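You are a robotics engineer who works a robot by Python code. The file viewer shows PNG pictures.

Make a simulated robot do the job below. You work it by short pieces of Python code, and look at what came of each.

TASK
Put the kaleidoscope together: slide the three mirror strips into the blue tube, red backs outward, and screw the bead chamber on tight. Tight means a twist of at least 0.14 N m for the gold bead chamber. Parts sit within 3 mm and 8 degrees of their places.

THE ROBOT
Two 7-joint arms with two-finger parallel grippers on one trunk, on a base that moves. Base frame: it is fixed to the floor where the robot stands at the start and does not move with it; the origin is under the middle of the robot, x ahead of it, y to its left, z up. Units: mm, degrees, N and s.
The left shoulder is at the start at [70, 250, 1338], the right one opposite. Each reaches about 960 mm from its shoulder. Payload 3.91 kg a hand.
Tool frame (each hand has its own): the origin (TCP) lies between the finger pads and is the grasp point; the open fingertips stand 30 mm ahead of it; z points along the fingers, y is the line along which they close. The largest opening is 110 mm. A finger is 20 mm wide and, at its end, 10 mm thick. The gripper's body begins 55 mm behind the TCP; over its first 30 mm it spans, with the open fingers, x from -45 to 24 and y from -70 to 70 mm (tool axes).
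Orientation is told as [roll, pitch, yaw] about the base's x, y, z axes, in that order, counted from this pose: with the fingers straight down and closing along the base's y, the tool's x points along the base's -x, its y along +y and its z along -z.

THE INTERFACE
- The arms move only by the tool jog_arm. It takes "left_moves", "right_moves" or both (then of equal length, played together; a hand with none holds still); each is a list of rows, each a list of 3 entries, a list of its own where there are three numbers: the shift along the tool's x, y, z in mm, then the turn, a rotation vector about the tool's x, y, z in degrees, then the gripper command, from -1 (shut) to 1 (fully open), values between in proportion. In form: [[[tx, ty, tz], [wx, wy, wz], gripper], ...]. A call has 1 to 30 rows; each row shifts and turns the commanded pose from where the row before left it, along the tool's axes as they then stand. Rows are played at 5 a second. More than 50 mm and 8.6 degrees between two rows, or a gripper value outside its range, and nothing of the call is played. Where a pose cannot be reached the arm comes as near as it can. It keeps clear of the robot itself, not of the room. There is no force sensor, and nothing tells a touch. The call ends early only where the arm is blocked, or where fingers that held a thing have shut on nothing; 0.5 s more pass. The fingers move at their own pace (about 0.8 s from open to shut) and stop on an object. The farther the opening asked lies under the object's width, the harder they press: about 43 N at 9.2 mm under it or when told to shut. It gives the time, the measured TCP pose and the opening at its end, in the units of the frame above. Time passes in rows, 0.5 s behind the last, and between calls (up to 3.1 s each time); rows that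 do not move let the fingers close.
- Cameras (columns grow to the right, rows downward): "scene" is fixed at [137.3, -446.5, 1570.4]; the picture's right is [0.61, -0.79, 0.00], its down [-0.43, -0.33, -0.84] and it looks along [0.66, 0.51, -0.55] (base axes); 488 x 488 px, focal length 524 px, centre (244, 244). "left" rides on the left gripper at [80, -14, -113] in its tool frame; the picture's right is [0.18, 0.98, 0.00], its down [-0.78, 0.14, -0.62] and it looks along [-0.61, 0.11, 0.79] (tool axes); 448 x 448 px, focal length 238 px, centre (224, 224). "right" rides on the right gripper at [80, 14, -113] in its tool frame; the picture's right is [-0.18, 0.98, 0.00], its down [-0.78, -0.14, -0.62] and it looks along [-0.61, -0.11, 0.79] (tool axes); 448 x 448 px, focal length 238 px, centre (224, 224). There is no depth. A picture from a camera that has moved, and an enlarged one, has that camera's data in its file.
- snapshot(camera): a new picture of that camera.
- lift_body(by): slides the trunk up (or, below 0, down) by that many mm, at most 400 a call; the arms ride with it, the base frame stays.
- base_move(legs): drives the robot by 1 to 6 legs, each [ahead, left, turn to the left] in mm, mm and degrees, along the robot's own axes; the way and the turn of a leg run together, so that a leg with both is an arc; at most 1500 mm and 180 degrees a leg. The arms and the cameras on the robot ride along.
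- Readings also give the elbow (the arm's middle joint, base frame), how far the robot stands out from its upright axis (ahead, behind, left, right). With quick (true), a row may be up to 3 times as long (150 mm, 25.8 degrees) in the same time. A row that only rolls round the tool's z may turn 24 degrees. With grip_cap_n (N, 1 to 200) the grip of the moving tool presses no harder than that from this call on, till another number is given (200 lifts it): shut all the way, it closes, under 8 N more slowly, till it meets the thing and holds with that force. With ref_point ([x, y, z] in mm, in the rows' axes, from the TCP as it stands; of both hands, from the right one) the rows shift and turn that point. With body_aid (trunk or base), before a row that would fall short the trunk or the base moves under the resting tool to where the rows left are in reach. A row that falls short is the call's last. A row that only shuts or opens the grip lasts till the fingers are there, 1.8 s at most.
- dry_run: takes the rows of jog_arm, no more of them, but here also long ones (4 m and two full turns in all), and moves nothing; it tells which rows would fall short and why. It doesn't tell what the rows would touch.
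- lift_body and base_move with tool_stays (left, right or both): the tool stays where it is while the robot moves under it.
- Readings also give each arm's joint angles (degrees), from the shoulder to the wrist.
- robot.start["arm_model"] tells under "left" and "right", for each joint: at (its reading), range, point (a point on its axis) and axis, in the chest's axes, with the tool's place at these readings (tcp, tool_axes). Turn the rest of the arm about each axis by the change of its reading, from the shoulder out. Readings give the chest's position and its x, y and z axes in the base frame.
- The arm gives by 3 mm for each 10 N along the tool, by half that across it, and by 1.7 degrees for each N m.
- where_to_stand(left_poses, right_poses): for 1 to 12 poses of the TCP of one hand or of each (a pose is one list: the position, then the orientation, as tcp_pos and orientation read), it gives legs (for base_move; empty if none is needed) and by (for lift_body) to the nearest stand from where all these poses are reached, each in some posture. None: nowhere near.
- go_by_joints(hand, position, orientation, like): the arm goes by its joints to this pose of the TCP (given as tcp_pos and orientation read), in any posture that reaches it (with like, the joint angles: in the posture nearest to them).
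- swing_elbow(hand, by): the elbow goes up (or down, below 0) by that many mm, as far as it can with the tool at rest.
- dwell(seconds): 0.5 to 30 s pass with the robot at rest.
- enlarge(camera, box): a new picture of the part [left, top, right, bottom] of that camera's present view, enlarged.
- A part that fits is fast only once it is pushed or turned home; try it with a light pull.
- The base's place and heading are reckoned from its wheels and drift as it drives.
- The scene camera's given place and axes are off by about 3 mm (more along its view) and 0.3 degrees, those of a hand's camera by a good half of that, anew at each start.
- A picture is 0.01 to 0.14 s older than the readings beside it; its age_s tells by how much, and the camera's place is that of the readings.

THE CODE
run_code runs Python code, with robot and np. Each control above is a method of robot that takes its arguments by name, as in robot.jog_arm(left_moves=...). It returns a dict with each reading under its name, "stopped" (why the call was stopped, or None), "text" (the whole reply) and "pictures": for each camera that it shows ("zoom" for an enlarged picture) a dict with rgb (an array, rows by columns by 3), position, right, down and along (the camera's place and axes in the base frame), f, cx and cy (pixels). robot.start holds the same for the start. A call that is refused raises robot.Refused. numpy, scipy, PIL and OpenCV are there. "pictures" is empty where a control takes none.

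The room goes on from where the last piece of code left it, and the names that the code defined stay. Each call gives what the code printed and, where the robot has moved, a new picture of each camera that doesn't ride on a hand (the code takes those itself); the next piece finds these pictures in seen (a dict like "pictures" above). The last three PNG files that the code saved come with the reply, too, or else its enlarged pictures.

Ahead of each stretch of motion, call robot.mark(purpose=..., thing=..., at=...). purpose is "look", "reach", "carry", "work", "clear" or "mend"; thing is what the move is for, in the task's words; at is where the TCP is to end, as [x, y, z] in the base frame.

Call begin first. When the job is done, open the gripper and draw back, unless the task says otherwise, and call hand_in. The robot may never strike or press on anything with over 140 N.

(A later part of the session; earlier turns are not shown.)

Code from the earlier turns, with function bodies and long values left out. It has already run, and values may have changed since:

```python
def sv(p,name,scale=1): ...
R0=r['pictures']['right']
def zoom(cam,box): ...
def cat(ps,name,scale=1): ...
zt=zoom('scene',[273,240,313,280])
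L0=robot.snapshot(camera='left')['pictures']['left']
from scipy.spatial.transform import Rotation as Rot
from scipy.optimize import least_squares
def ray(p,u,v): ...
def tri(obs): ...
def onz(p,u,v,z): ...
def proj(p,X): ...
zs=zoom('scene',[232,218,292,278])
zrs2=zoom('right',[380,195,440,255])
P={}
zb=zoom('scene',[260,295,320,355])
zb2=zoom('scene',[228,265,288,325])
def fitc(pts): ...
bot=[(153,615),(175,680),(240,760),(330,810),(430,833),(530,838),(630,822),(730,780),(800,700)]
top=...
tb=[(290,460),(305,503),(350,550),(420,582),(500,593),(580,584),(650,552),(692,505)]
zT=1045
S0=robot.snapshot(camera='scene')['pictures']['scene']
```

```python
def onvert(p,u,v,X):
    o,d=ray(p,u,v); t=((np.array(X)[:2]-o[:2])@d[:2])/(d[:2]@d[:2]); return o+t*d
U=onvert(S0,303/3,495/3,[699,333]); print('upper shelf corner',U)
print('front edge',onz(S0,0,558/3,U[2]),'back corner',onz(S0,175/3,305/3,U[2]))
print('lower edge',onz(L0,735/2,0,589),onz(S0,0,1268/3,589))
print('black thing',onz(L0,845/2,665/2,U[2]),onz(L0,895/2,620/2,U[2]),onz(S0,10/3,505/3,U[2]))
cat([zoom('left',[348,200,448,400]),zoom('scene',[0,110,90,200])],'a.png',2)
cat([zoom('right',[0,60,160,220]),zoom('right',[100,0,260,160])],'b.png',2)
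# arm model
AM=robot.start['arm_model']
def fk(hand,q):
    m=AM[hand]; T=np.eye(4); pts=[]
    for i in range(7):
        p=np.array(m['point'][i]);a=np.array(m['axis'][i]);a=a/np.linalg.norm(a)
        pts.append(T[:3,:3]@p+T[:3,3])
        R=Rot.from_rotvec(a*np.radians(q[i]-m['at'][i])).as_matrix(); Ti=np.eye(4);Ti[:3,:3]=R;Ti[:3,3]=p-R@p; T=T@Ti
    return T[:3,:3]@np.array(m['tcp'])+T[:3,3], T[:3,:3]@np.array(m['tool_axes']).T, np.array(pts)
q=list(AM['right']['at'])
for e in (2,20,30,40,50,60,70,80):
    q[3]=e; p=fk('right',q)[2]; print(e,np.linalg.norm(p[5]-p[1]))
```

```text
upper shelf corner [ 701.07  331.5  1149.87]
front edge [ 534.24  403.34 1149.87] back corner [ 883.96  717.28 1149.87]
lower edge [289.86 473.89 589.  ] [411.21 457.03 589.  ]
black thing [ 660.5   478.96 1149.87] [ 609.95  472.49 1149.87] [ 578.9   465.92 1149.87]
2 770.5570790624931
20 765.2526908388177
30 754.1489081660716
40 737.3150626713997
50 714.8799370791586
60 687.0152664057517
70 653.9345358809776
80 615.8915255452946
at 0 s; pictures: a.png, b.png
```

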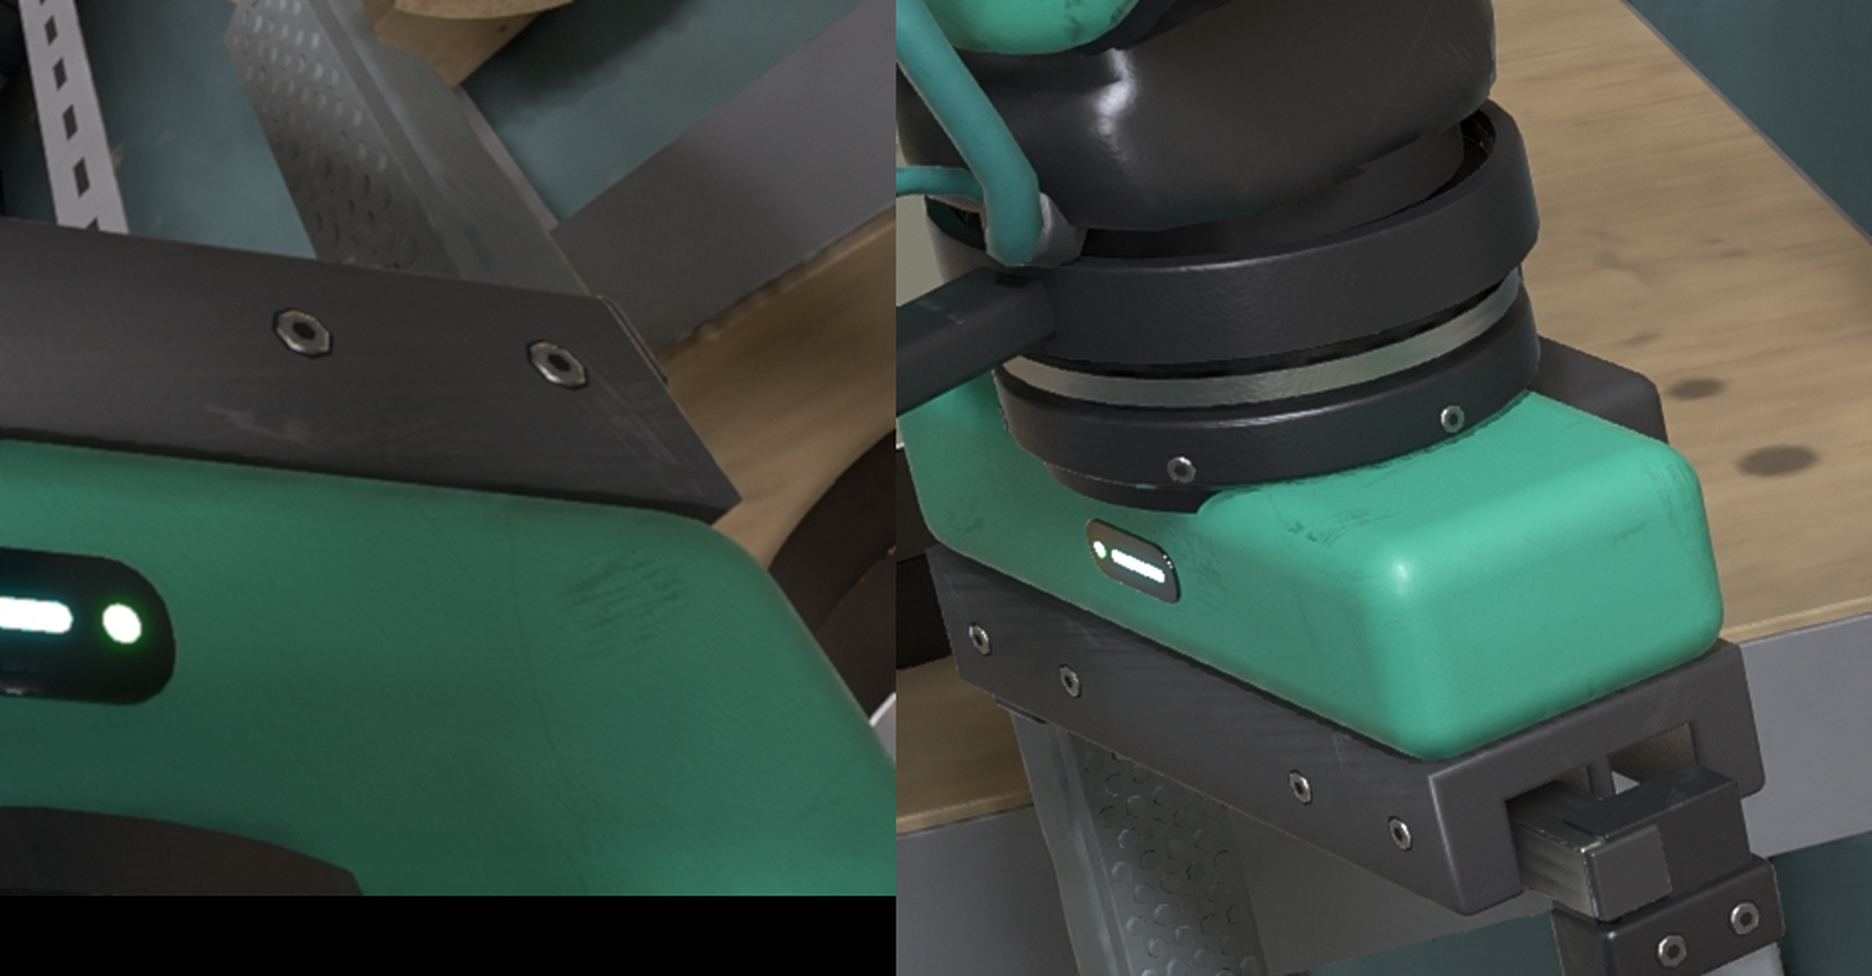

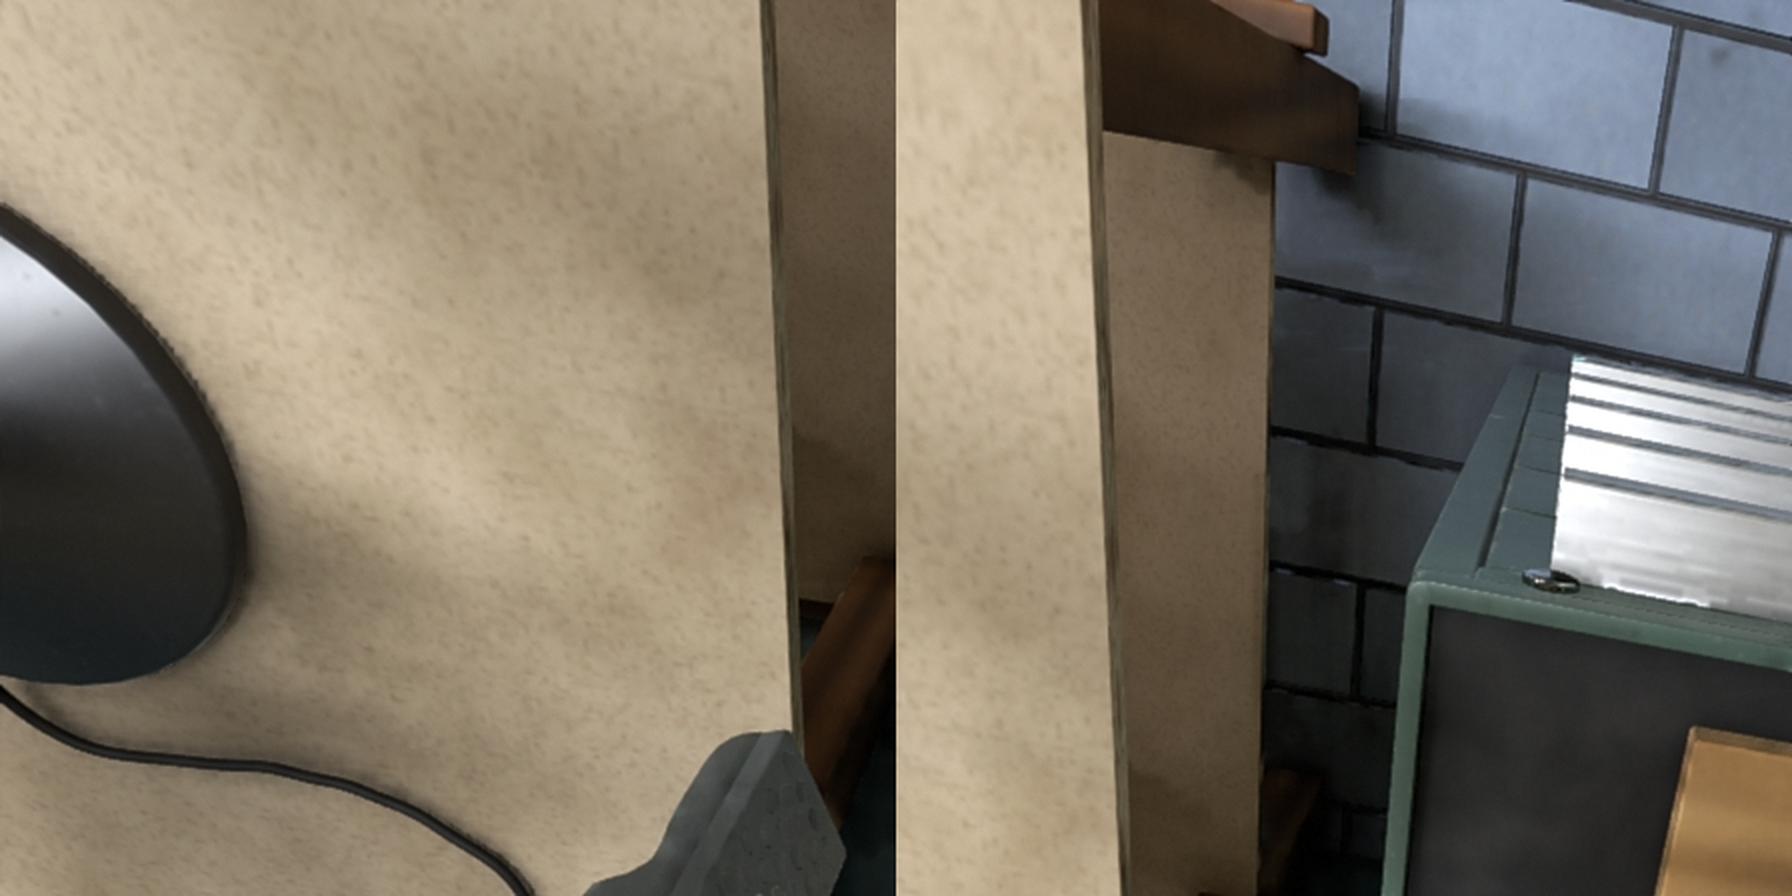

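```python
print('bench leg',onz(R0,363/2,28/2,0),onz(R0,363/2,60/2,0), onz(L0,172/2,18/2,0))
print('bench lower shelf', [onz(R0,335/2,60/2,z) for z in (150,250)],[onz(L0,73/2,14/2,z) for z in (150,250)])
cat([zoom('scene',[300,235,365,300]),zoom('scene',[405,235,465,295])],'a.png',2)
cat([zoom('scene',[335,268,400,333]),zoom('scene',[355,210,415,270])],'b.png',2)
```

```text
bench leg [ 388.91 -393.23    0.  ] [ 440.69 -408.7     0.  ] [ 419.   -396.27    0.  ]
bench lower shelf [array([ 437.58, -443.49,  150.  ]), array([ 443.01, -425.62,  250.  ])] [array([ 444.8 , -504.95,  150.  ]), array([ 442.13, -446.11,  250.  ])]
at 0 s; pictures: a.png, b.png
```

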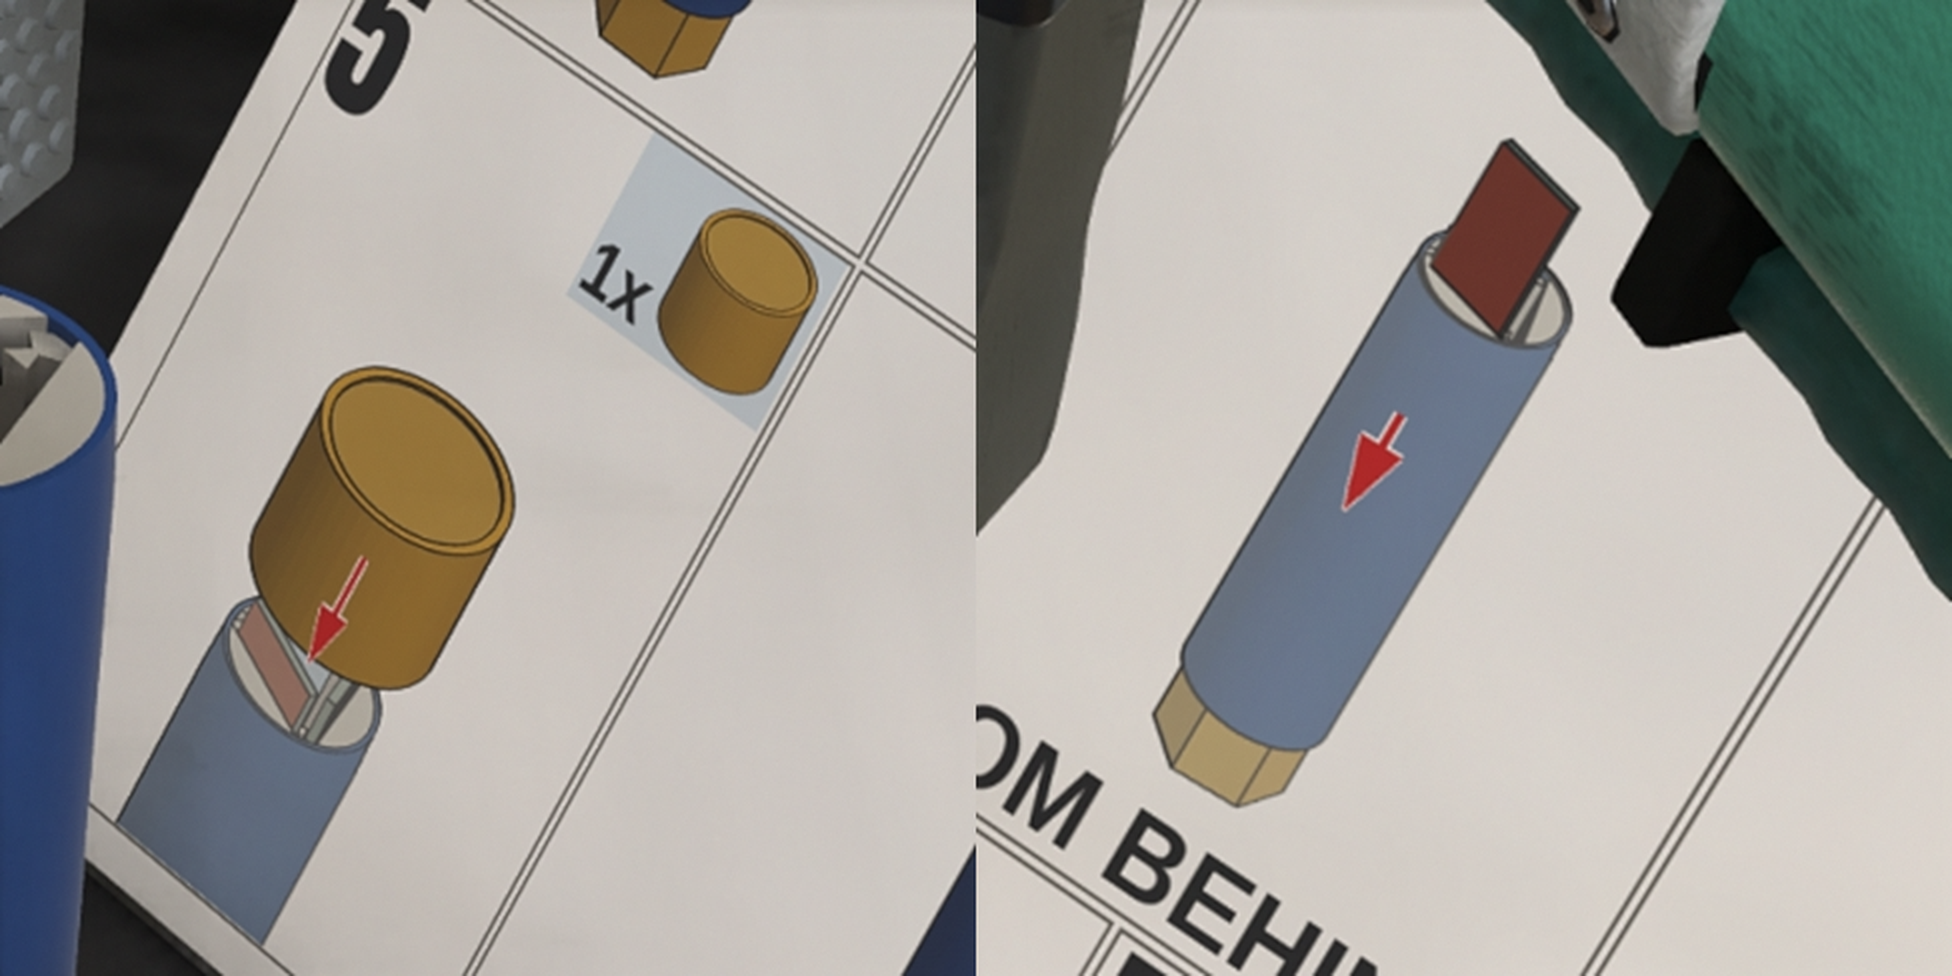

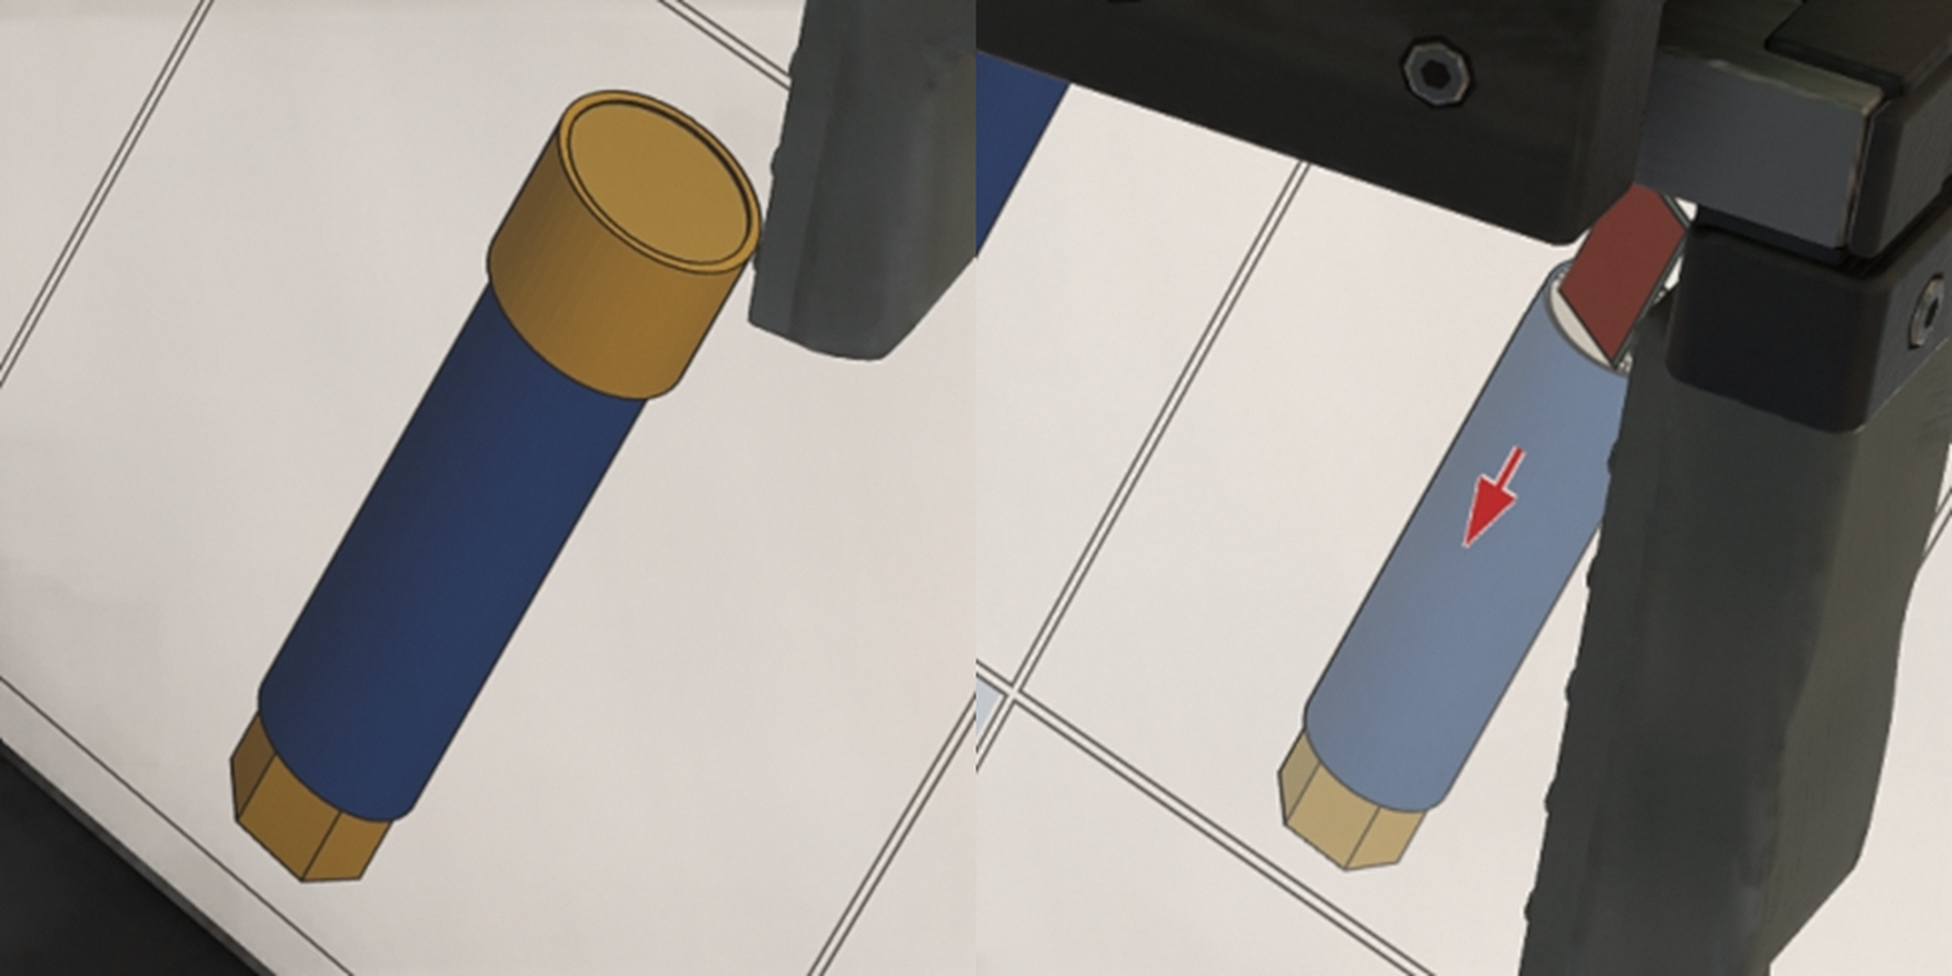

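```python
robot.mark(purpose='reach',thing='mirror strips',at=[730,-190,1260])
st=robot.base_move(legs=[[107,-60,10]]); print(st['text'])
R1=robot.snapshot(camera='right')['pictures']['right']; sv(R1,'a.png',2)
L1=robot.snapshot(camera='left')['pictures']['left']; sv(L1,'b.png',1)
```

```text
time: 1.9
left_tcp_pos: [569.4, 217.0, 1193.2]
left_orientation: [-0.1, 0.2, 9.4]
left_grip_width: 110.1
left_joint angles: [82.0, 46.4, -72.9, 119.0, -89.5, 102.5, -108.2]
left_elbow: [379.5, 526.6, 1302.5]
right_tcp_pos: [729.1, -193.0, 1258.7]
right_orientation: [0.0, 0.1, 9.5]
right_grip_width: 110.0
right_joint angles: [93.0, 46.2, -76.9, 101.0, -85.0, 104.5, -124.3]
right_elbow: [556.0, -509.8, 1356.4]
trunk travel left (down, up): [-773.0, 167.0]
robot x, y, heading: [114.1, -47.9, 9.4]
stands out: [638.0, 290.0, 604.0, 605.0]
chest position: [117.0, -49.3, 1337.3]
chest axes: [[0.9865, 0.1637, -0.004], [-0.1637, 0.9865, 0.0002], [0.004, 0.0005, 1.0]]
at 2 s; pictures: scene, a.png, b.png
```

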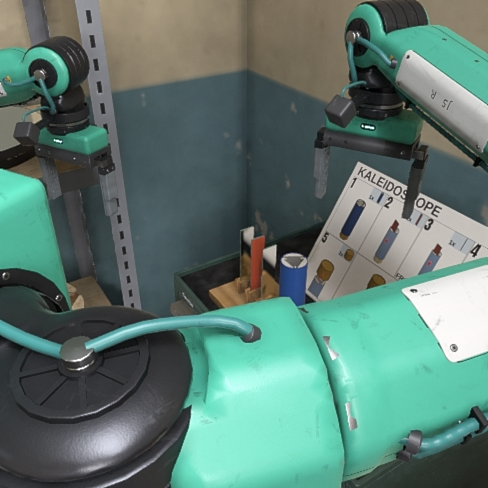

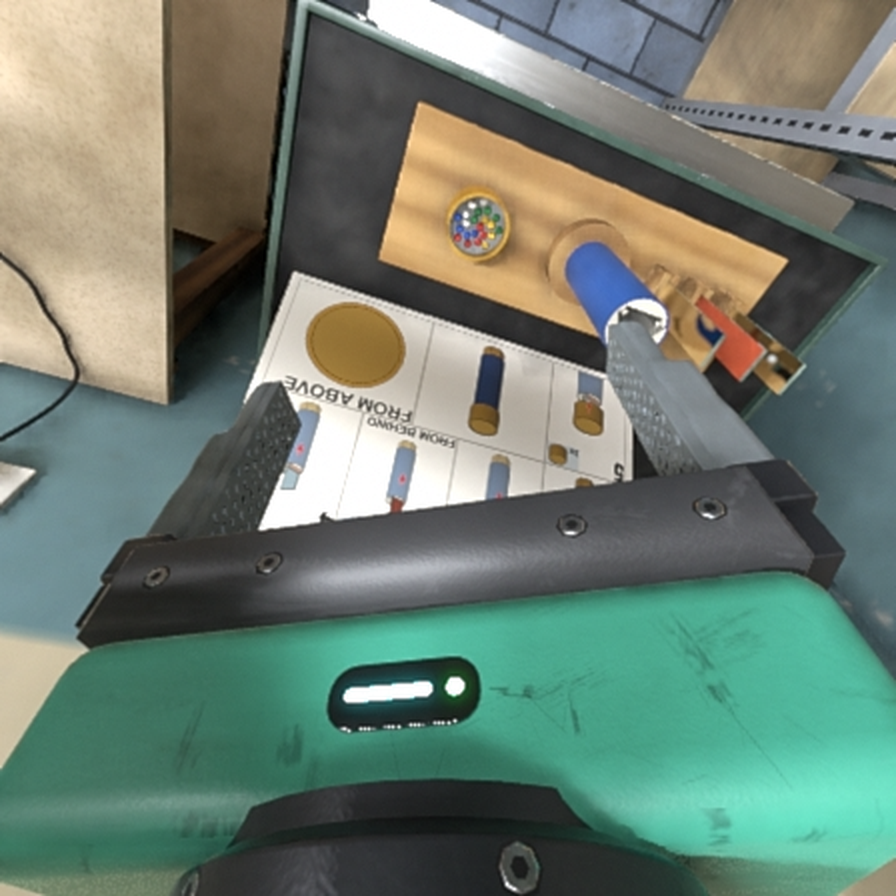

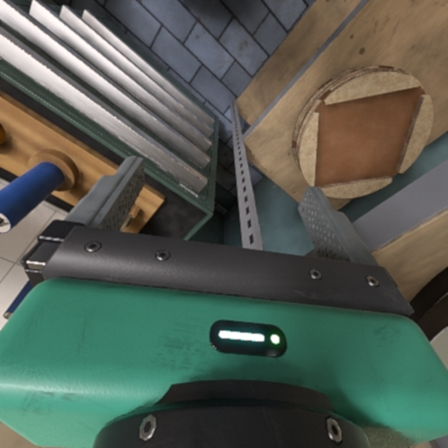

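```python
R00=np.diag([-1.,1,-1])
def Rof(o): return Rot.from_euler('xyz',o,degrees=True).as_matrix()@R00
def pose(s,h='right'): return np.array(s[h+'_tcp_pos'],float),Rof(s[h+'_orientation'])
def g(w): return float(np.clip(w/55-1,-1,1))
def rows_to(p0,Ra,wps,step=40,astep=8):
    rows=[];p=p0.copy();R=Ra.copy()
    for wp in wps:
        p1=np.array(wp[0],float);R1_=Rof(wp[1]);gr=wp[2]; s=wp[3] if len(wp)>3 else step
        rv=Rot.from_matrix(R1_@R.T).as_rotvec()
        n=max(1,int(np.ceil(np.linalg.norm(p1-p)/s)),int(np.ceil(np.degrees(np.linalg.norm(rv))/astep)))
        dp=(p1-p)/n; dR=Rot.from_rotvec(rv/n).as_matrix()
        for i in range(n):
            rows.append([(R.T@dp).tolist(),np.degrees(R.T@rv/n).tolist(),gr]); R=dR@R; p=p+dp
    return rows
def brief(s): print('t',s['time'],'tcp',s['right_tcp_pos'],s['right_orientation'],'w',s['right_grip_width'],'q',s['right_joint angles'],'elb',s['right_elbow'],'chest',s['chest position'],'stopped',s['stopped'])
def go(wps,dry=False,**kw):
    global st
    rows=rows_to(*pose(st),wps)
    if dry: print(len(rows),robot.dry_run(right_moves=rows)['text']); return
    st=robot.jog_arm(right_moves=rows,**kw); brief(st); return st
def zat(cam,X,half,base=None):
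    b=base or robot.snapshot(camera=cam)['pictures'][cam]; u,v=proj(b,X)[0]; n=b['rgb'].shape[0]
    u=int(np.clip(round(u),half,n-half)); v=int(np.clip(round(v),half,n-half))
    z=zoom(cam,[u-half,v-half,u+half,v+half]); 
    if cam!='scene': z['tool']=pose(st,cam)
    return z
V1t=zat('right',[793,-54,1040],30); V1s=zat('right',[826,50,1030],36); V1c=zat('right',[753,-165,906],30)
cat([V1t,V1s],'a.png',2); 
VL=zat('left',[793,-54,1040],30); cat([V1c,VL],'b.png',2)
print('card top',[onz(seen['scene'],358,162,z) for z in (1050,1100,1150)])
go([([813,12,1130],[0,0,-21],g(30))],dry=True)
go([([840,86,1045],[0,0,-21],g(30)),([840,86,1220],[0,0,-21],g(30))],dry=True)
```

```text
card top [array([1220.97,   41.87, 1050.  ]), array([1116.85,   -5.06, 1100.  ]), array([1012.73,  -51.98, 1150.  ])]
7 every row is in reach
15 every row is in reach
at 2 s; pictures: scene, a.png, b.png
```

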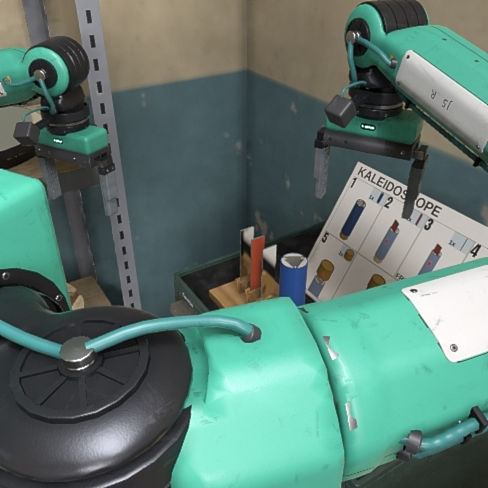

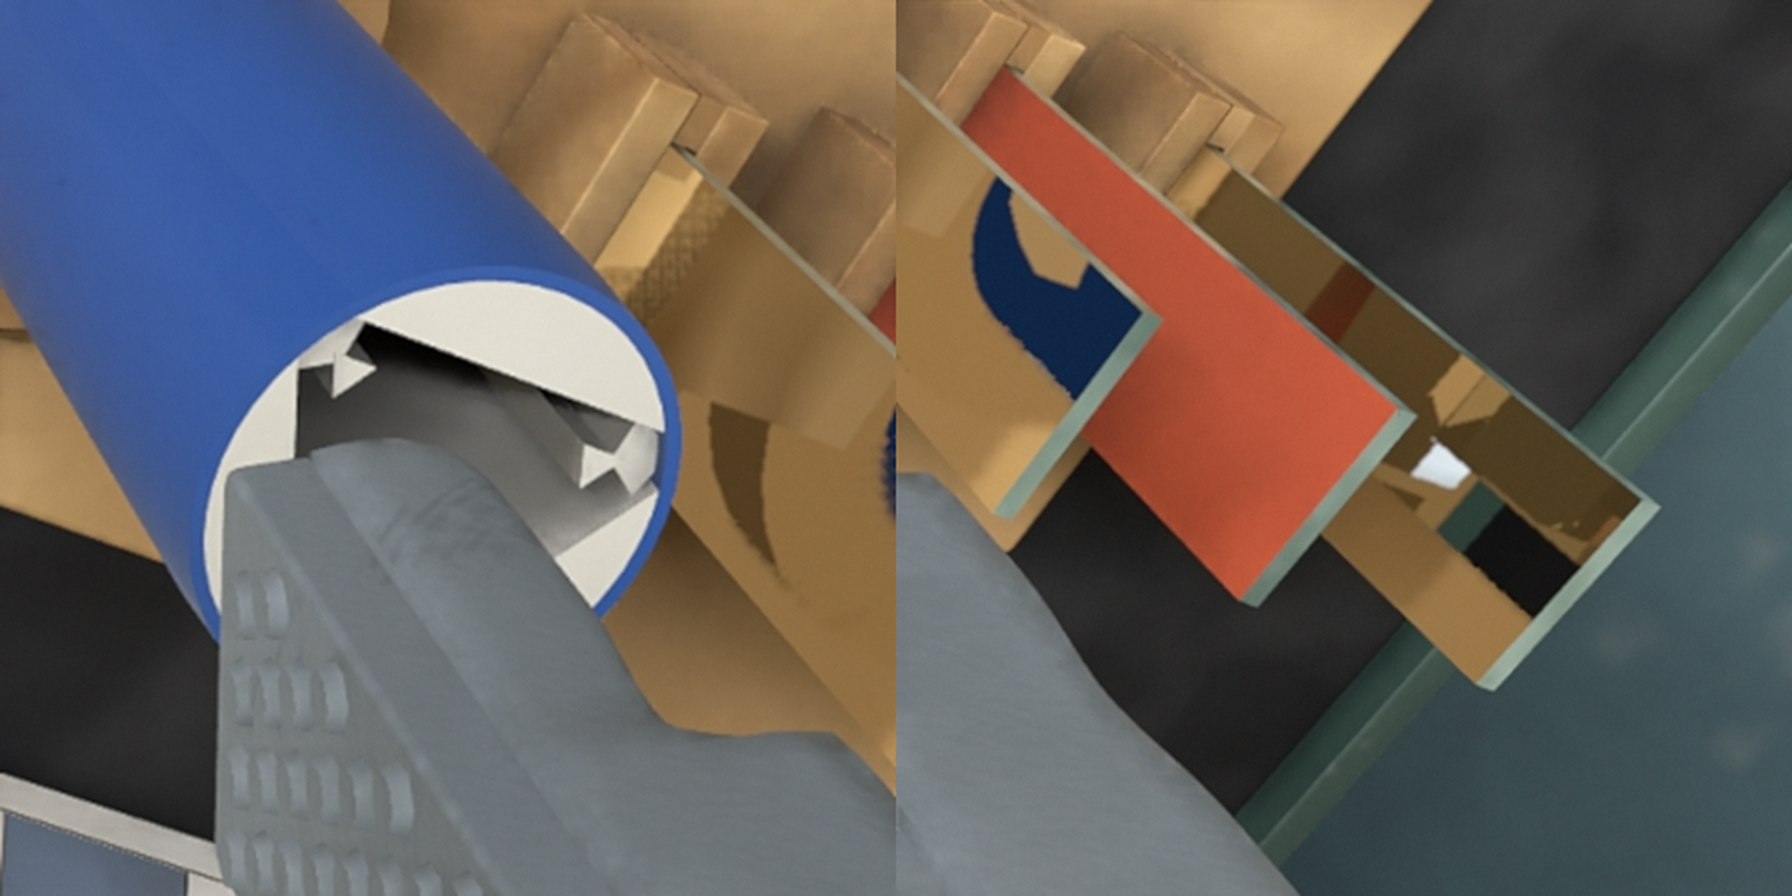

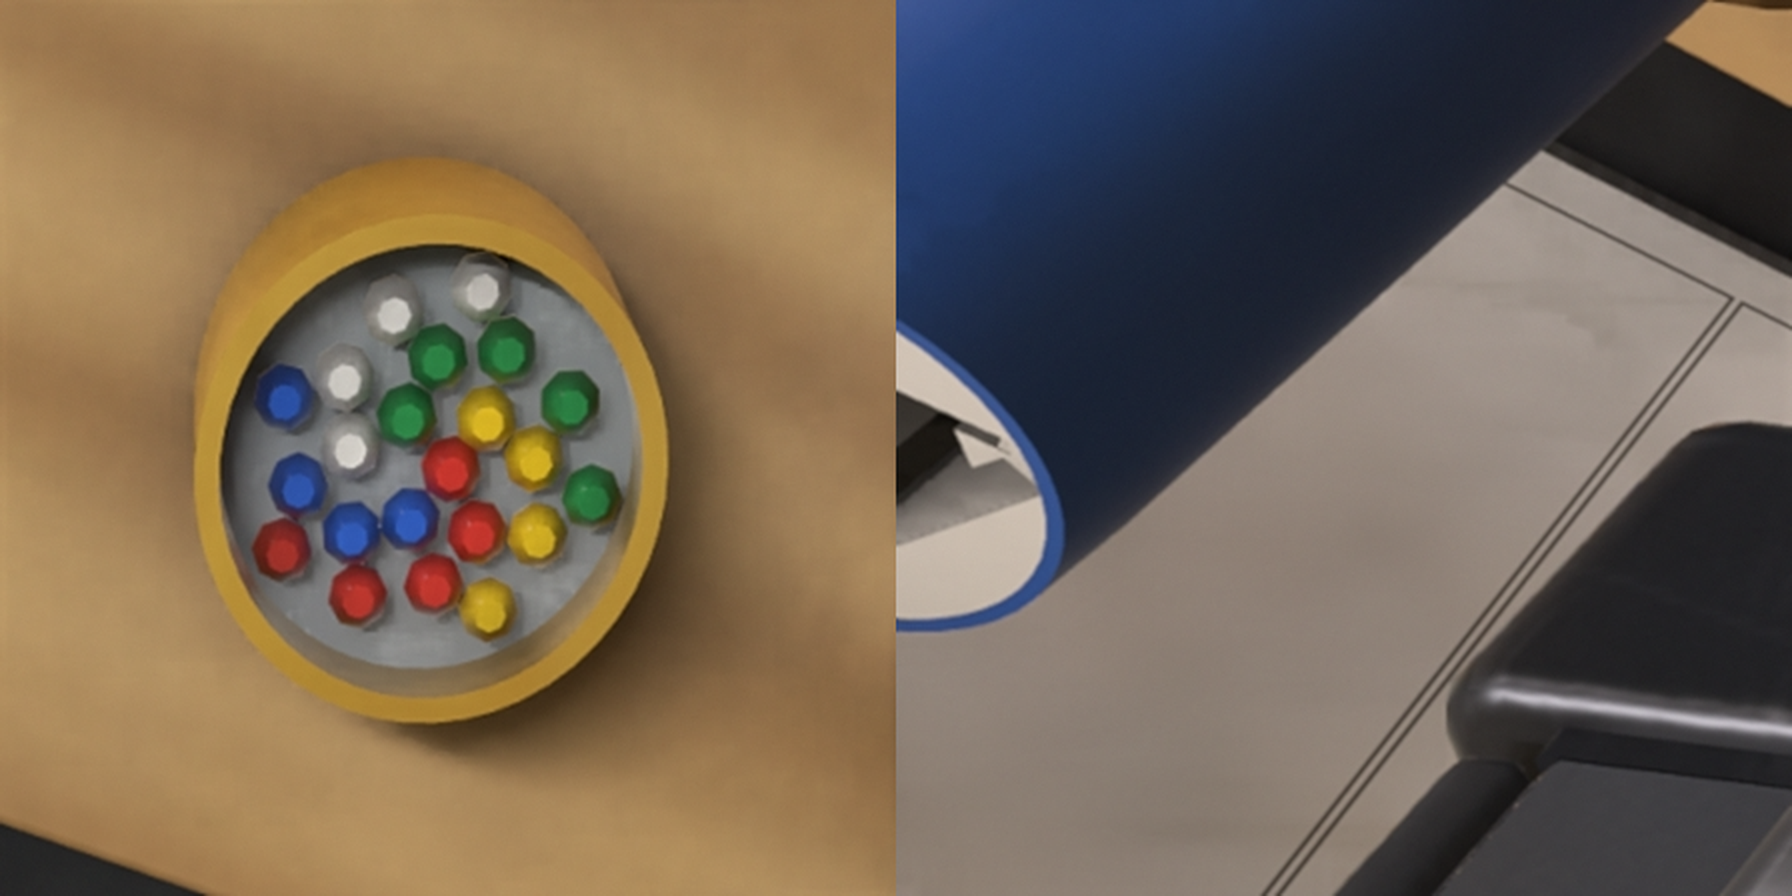

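```python
robot.mark(purpose='reach',thing='first mirror strip',at=[814,13,1085])
go([([814,13,1085],[0,0,-21],g(24))])
R2=robot.snapshot(camera='right')['pictures']['right']; sv(R2,'a.png',2)
V2t=zat('right',[793,-54,1040],50); V2c=zat('right',[814,13,1030],40); V2s=zat('right',[833,68,1030],60)
cat([V2t,V2c],'b.png',2); 
V2ch=zat('right',[753,-165,906],36); cat([V2s,V2ch],'c.png',2)
```

```text
t 4.7 tcp [810.3, 12.7, 1087.5] [0.0, -0.1, -21.0] w 23.7 q [81.8, 15.5, -84.8, 69.3, -98.8, 89.9, -96.2] elb [617.7, -308.1, 1283.1] chest [117.8, -48.1, 1337.5] stopped None
at 5 s; pictures: scene, a.png, b.png, c.png
```

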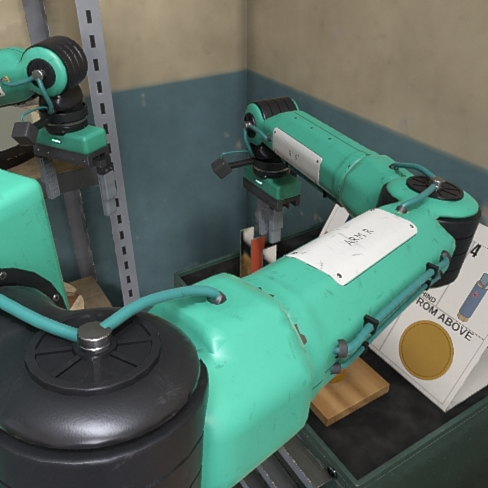

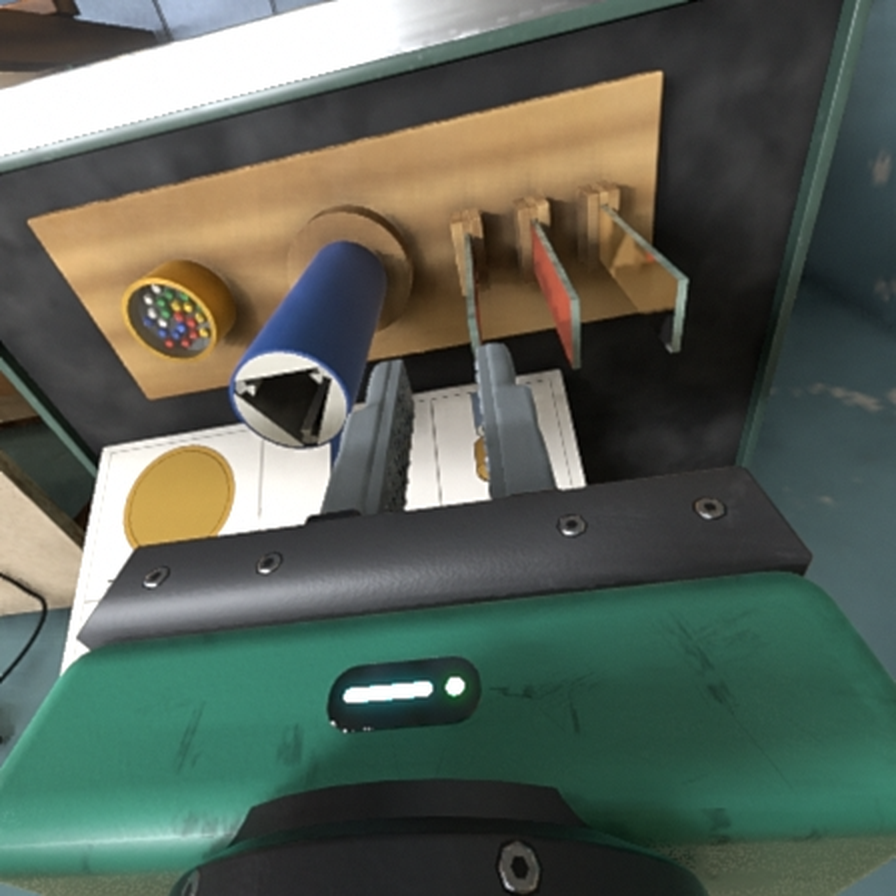

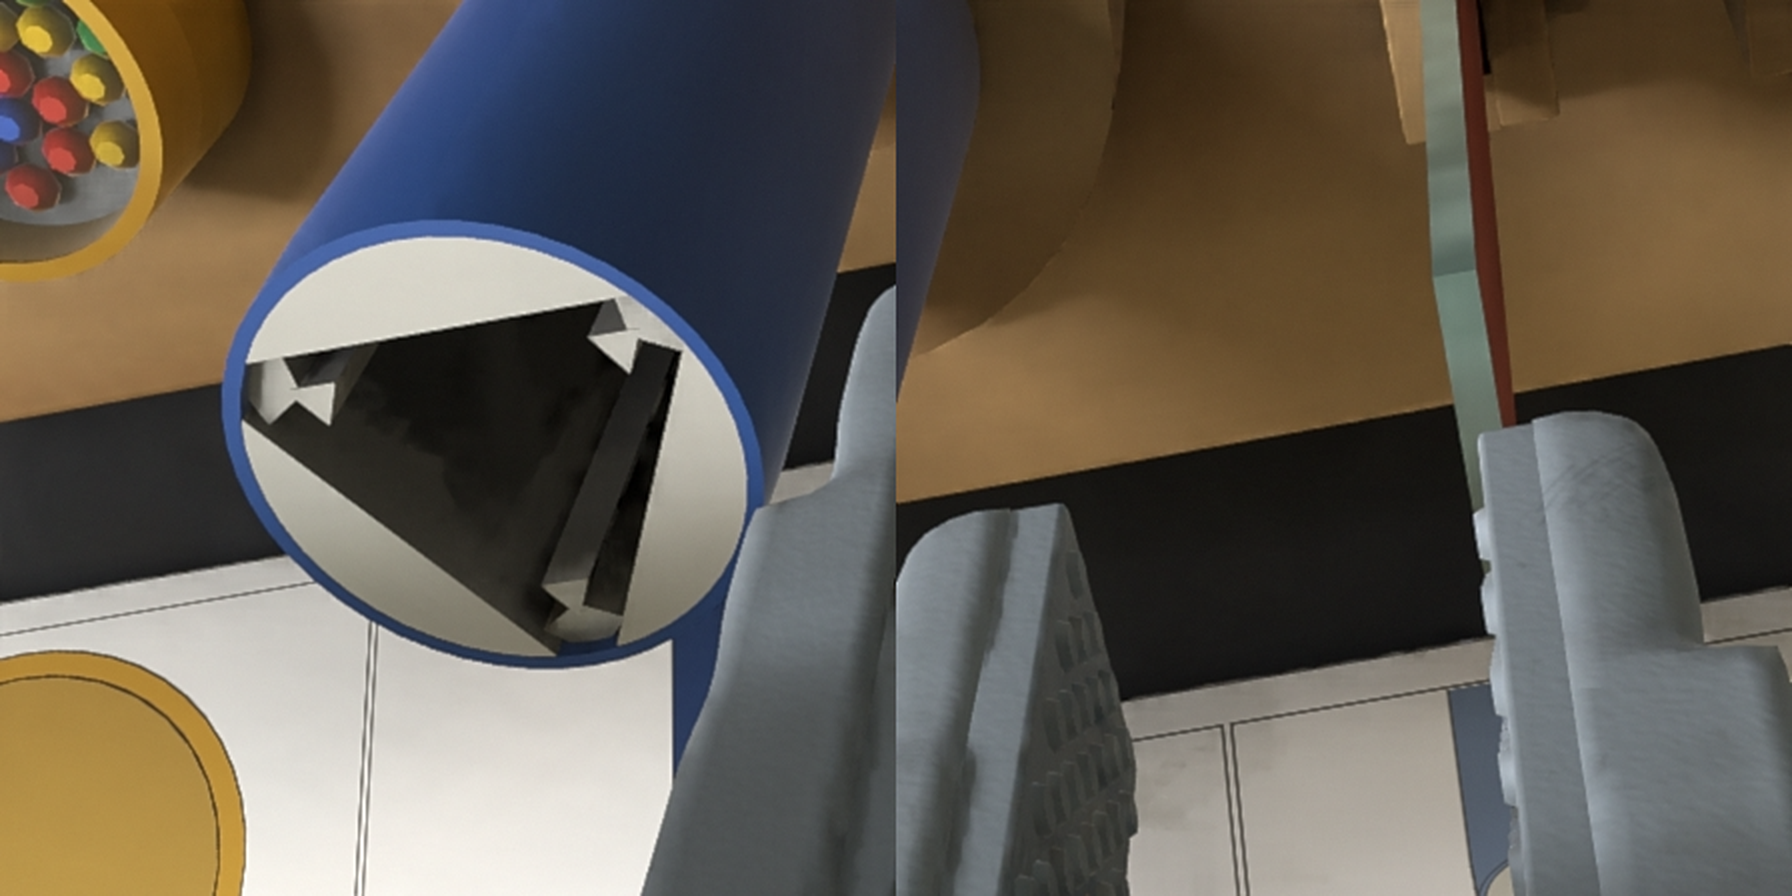

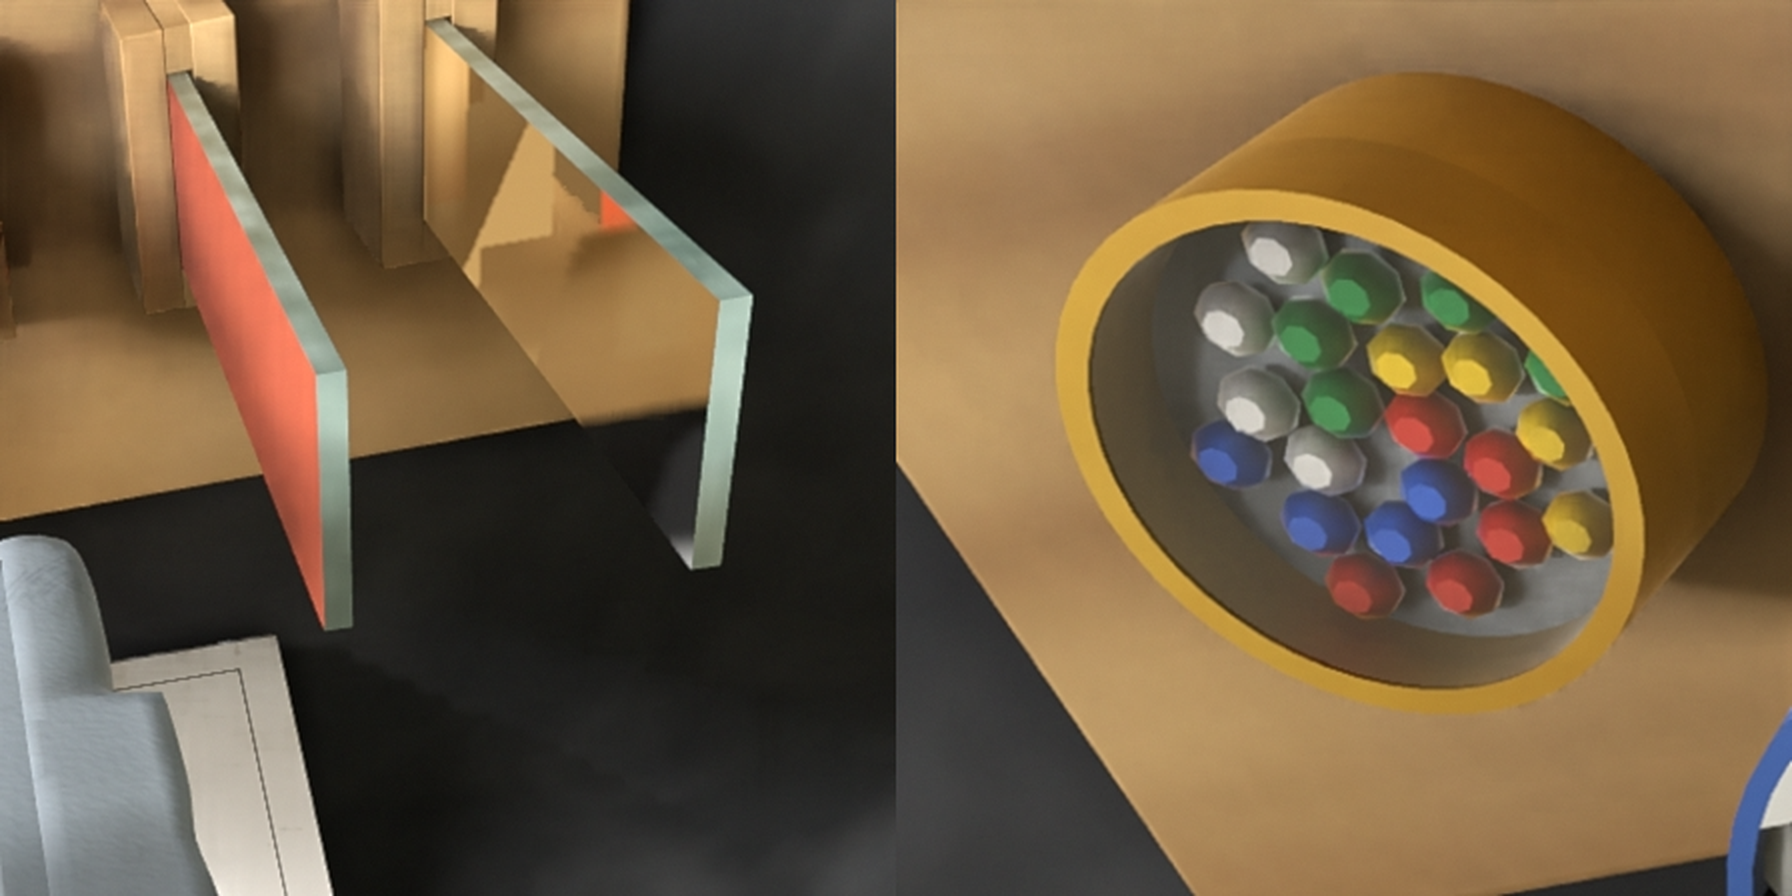

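```python
r=robot.snapshot(camera='right'); print(r['text'], [k for k in r])
def camintool(p,tool):
    t,R=tool; return R.T@(np.array(p['position'])-t), R.T@np.array([p['right'],p['down'],p['along']]).T
np.set_printoptions(precision=3,suppress=True)
for p,tl in [(R0,pose(robot.start)),(V1t,V1t['tool']),(R2,pose(st)),(V2ch,pose(st)),(r['pictures']['right'],pose(st))]:
    a,b=camintool(p,tl); print(p['position'],a,b[:,2],b[:,0])
np.set_printoptions(precision=2,suppress=True)
L=lambda p,u,v:(p,u/2,v/2)
Rr=lambda p,u,v:(p,(u-896)/2,v/2)
obs={'Anf':[Rr(V1s,1641,500),L(V2s,720,300)],'Anb':[Rr(V1s,1660,507),L(V2s,753,295)],'Aff':[Rr(V1s,1477,683),L(V2s,692,569)],'Afb':[Rr(V1s,1494,691),L(V2s,721,566)],
'Bnf':[Rr(V1s,1398,408),L(V2s,315,375)],'Bnb':[Rr(V1s,1417,415),L(V2s,347,371)],'Bff':[Rr(V1s,1241,599),L(V2s,324,629)],'Bfb':[Rr(V1s,1257,606),L(V2s,353,626)],
'Cnf':[Rr(V1s,1144,312),Rr(V2c,1433,276)],'Cnb':[Rr(V1s,1162,319),Rr(V2c,1477,270)],
'l1':[L(V1t,664,433),L(V2t,629,294)],
'g_lr_a':[L(V1t,376,369),L(V2t,335,383)],'g_lr_b':[L(V1t,335,398),L(V2t,331,425)],
'g_lf_a':[L(V1t,583,446),L(V2t,588,336)],'g_lf_b':[L(V1t,580,487),L(V2t,631,374)],
'bead_r':[L(V1c,452,473),Rr(V2ch,1413,432)],'bead_b':[L(V1c,283,401),Rr(V2ch,1217,464)],'bead_y':[L(V1c,490,615),Rr(V2ch,1571,533)],
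'board1':[L(R1,789,261),L(R2,662,71)],'board2':[L(R1,419,102),L(R2,27,220)],'board3':[L(R1,379,259),L(R2,148,399)],
'Abase':[Rr(V1s,1210,147),L(V2s,428,24)],'Bbase':[Rr(V1s,1003,68),L(V2s,168,77)]}
Q={}
for k,o in obs.items():
    Q[k],e=tri(o); print(k,Q[k],e)
```

```text
taken ['stopped', 'text', 'taken', 'pictures']
[ 503.9 -225.3 1371.3] [  80.995   16.995 -111.629] [-0.607 -0.113  0.787] [-0.18   0.984  0.003]
[ 648.2 -191.2 1373.5] [  79.694   15.128 -114.661] [-0.605 -0.113  0.788] [-0.182  0.983  0.001]
[ 741.4   55.1 1199.7] [  79.323   14.892 -112.339] [-0.605 -0.111  0.789] [-0.177  0.984  0.002]
[ 741.4   55.1 1199.7] [  79.323   14.892 -112.339] [-0.605 -0.111  0.789] [-0.177  0.984  0.002]
[ 741.4   55.1 1199.7] [  79.323   14.892 -112.339] [-0.605 -0.111  0.789] [-0.177  0.984  0.002]
Anf [ 838.02   97.36 1022.02] [1.03, 1.03]
Anb [ 839.12  100.29 1022.08] [0.98, 0.98]
Aff [ 866.14   87.12 1021.93] [0.95, 0.95]
Afb [ 867.44   89.95 1021.95] [0.97, 0.97]
Bnf [ 823.91   59.8  1022.62] [0.97, 0.97]
Bnb [ 825.15   62.76 1022.47] [0.85, 0.85]
Bff [ 851.94   49.6  1022.4 ] [1.03, 1.03]
Bfb [ 853.46   52.52 1021.9 ] [0.93, 0.93]
Cnf [ 810.14   22.62 1022.6 ] [0.9, 0.9]
Cnb [ 811.38   25.43 1022.27] [0.81, 0.81]
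l1 [ 791.37  -32.19 1037.38] [0.87, 0.87]
g_lr_a [ 785.13  -61.39 1035.53] [0.8, 0.8]
g_lr_b [ 788.05  -64.84 1035.59] [0.77, 0.77]
g_lf_a [ 793.33  -39.02 1035.48] [0.95, 0.95]
g_lf_b [ 797.95  -38.24 1035.47] [0.69, 0.69]
bead_r [ 757.36 -163.39  898.44] [0.93, 0.93]
bead_b [ 748.83 -184.4   898.34] [0.88, 0.88]
bead_y [ 774.18 -158.13  898.38] [1.06, 1.06]
board1 [800.37 154.05 872.46] [1.38, 1.38]
board2 [ 663.31 -217.02  866.43] [0.86, 0.86]
board3 [ 793.18 -265.5   866.97] [1.05, 1.05]
Abase [838.08  98.94 899.31] [1.15, 1.15]
Bbase [824.67  61.51 897.95] [1.23, 1.23]
at 5 s; pictures: none, as the robot has not moved
```

```python
CR=np.array([[-0.18,0.98,0],[-0.78,-0.14,-0.62],[-0.61,-0.11,0.79]]).T
CR=np.mean([camintool(p,tl)[1] for p,tl in [(R0,pose(robot.start)),(V1t,V1t['tool']),(R2,pose(st))]],0)
u_,s_,vt_=np.linalg.svd(CR); CR=u_@vt_; CP=np.array([80.,14,-113])
def toolview(p): 
    q=dict(p); q['position']=CP; q['right'],q['down'],q['along']=CR.T; return q
def camtool(p):
    R=np.array([p['right'],p['down'],p['along']]).T@CR.T; return np.array(p['position'])-R@CP,R
def eul(R): return Rot.from_matrix(R@R00).as_euler('xyz',degrees=True)
ob=[(toolview(V1t),229/2,472/2,55.0),(toolview(V2c),(1479-896)/2,434/2,11.9),(toolview(V2c),(1064-896)/2,503/2,-11.9),(toolview(R1),284/2,381/2,-55)]
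f=lambda x:np.concatenate([(proj(p,[x[0],x[1]+y,x[2]])[0]-[u,v])/p['f']*150 for p,u,v,y in ob])
s=least_squares(f,[10,0,30]); print('fingertip corner',s.x,s.fun)
for p in (R0,V1t,R2): t,R=camtool(p); print(t,eul(R))
def fkw(s):
    t,R,_=fk('right',s['right_joint angles']); C=np.array(s['chest axes']).T; return np.array(s['chest position'])+C@t, eul(C@R)
print(fkw(robot.start),fkw(st))
# rim fit from blue/white border
def rim_pts(p):
    im=np.array(p['rgb']).astype(float); return im
zR=1037.4
outer=[(222,400),(240,320),(300,258),(370,228),(440,220),(520,231),(600,262),(680,320),(740,400),(763,490),(720,595),(650,650),(560,669),(470,656),(380,621),(300,567),(245,492)]
c,r_,e=fitc([onz(V2t,u/2,v/2,zR) for u,v in outer]); print('rim',c,r_,e)
W={'left':[(247,363),(629,294)],'far':[(682,347),(617,647)],'right':[(243,419),(559,657)]}
for k,(a,b) in W.items():
    A=onz(V2t,a[0]/2,a[1]/2,zR)[:2];B=onz(V2t,b[0]/2,b[1]/2,zR)[:2]; d=(B-A)/np.linalg.norm(B-A); n=np.array([d[1],-d[0]]); n*=np.sign(n@(A-c))
    print(k,'len',np.linalg.norm(B-A),'az',np.degrees(np.arctan2(n[1],n[0])),'dist',n@(A-c))
    for nm,(u,v) in dict(a=(335,383),b=(331,425),c=(298,388),d=(297,401),e=(269,424),f=(588,336),g=(631,374),h=(627,329),i=(638,339),j=(680,351),k=(543,586),l=(588,577),m=(583,605),n=(568,608),o=(623,615)).items():
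        X=onz(V2t,u/2,v/2,1035.5)[:2]-c
        if X@n>5: print('   ',nm,round(X@n,2),round(X@d,2))
```

```text
fingertip corner [ 9.2  -2.13 30.52] [-0.    0.21 -0.39  0.17  0.78 -0.04 -0.38 -0.36]
[ 583.9  -239.22 1258.27] [0.04 0.01 0.  ]
[ 729.18 -191.96 1260.33] [0.04 0.11 9.36]
[ 811.22   13.54 1086.72] [  0.02  -0.02 -20.87]
(array([ 578.77, -241.  , 1262.17]), array([ 0.04, -0.24,  0.04])) (array([ 806.22,   12.56, 1090.69]), array([  0.01,  -0.37, -20.94]))
rim [797.17 -53.27] 23.696941968383264 0.17190057594889877
left len 35.105187518142735 az 159.87803309565882 dist 13.645344639079893
    a 9.37 -11.79
    b 5.37 -14.06
    c 9.52 -15.25
    d 8.29 -15.94
    e 6.54 -19.5
    f 9.54 12.01
    g 5.2 14.35
    h 9.55 15.6
    i 8.42 16.2
    j 6.58 19.4
far len 34.706265033198854 az 39.971068874537195 dist 13.782787804848391
    f 5.65 -14.26
    g 9.84 -11.66
    h 8.76 -16.06
    i 9.84 -15.38
    j 13.54 -15.38
    k 5.76 14.22
    l 9.66 11.78
    m 9.72 15.25
    n 8.41 16.07
    o 13.54 15.2
right len 35.36995907453126 az -80.39565861292989 dist 13.489631131663002
    a 5.6 -13.99
    b 9.54 -11.64
    c 8.52 -15.83
    d 9.73 -15.11
    e 13.69 -15.35
    k 9.36 12.16
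    l 5.28 14.29
    m 8.24 16.09
    n 9.62 15.38
    o 6.27 19.37
at 5 s; pictures: none, as the robot has not moved
```

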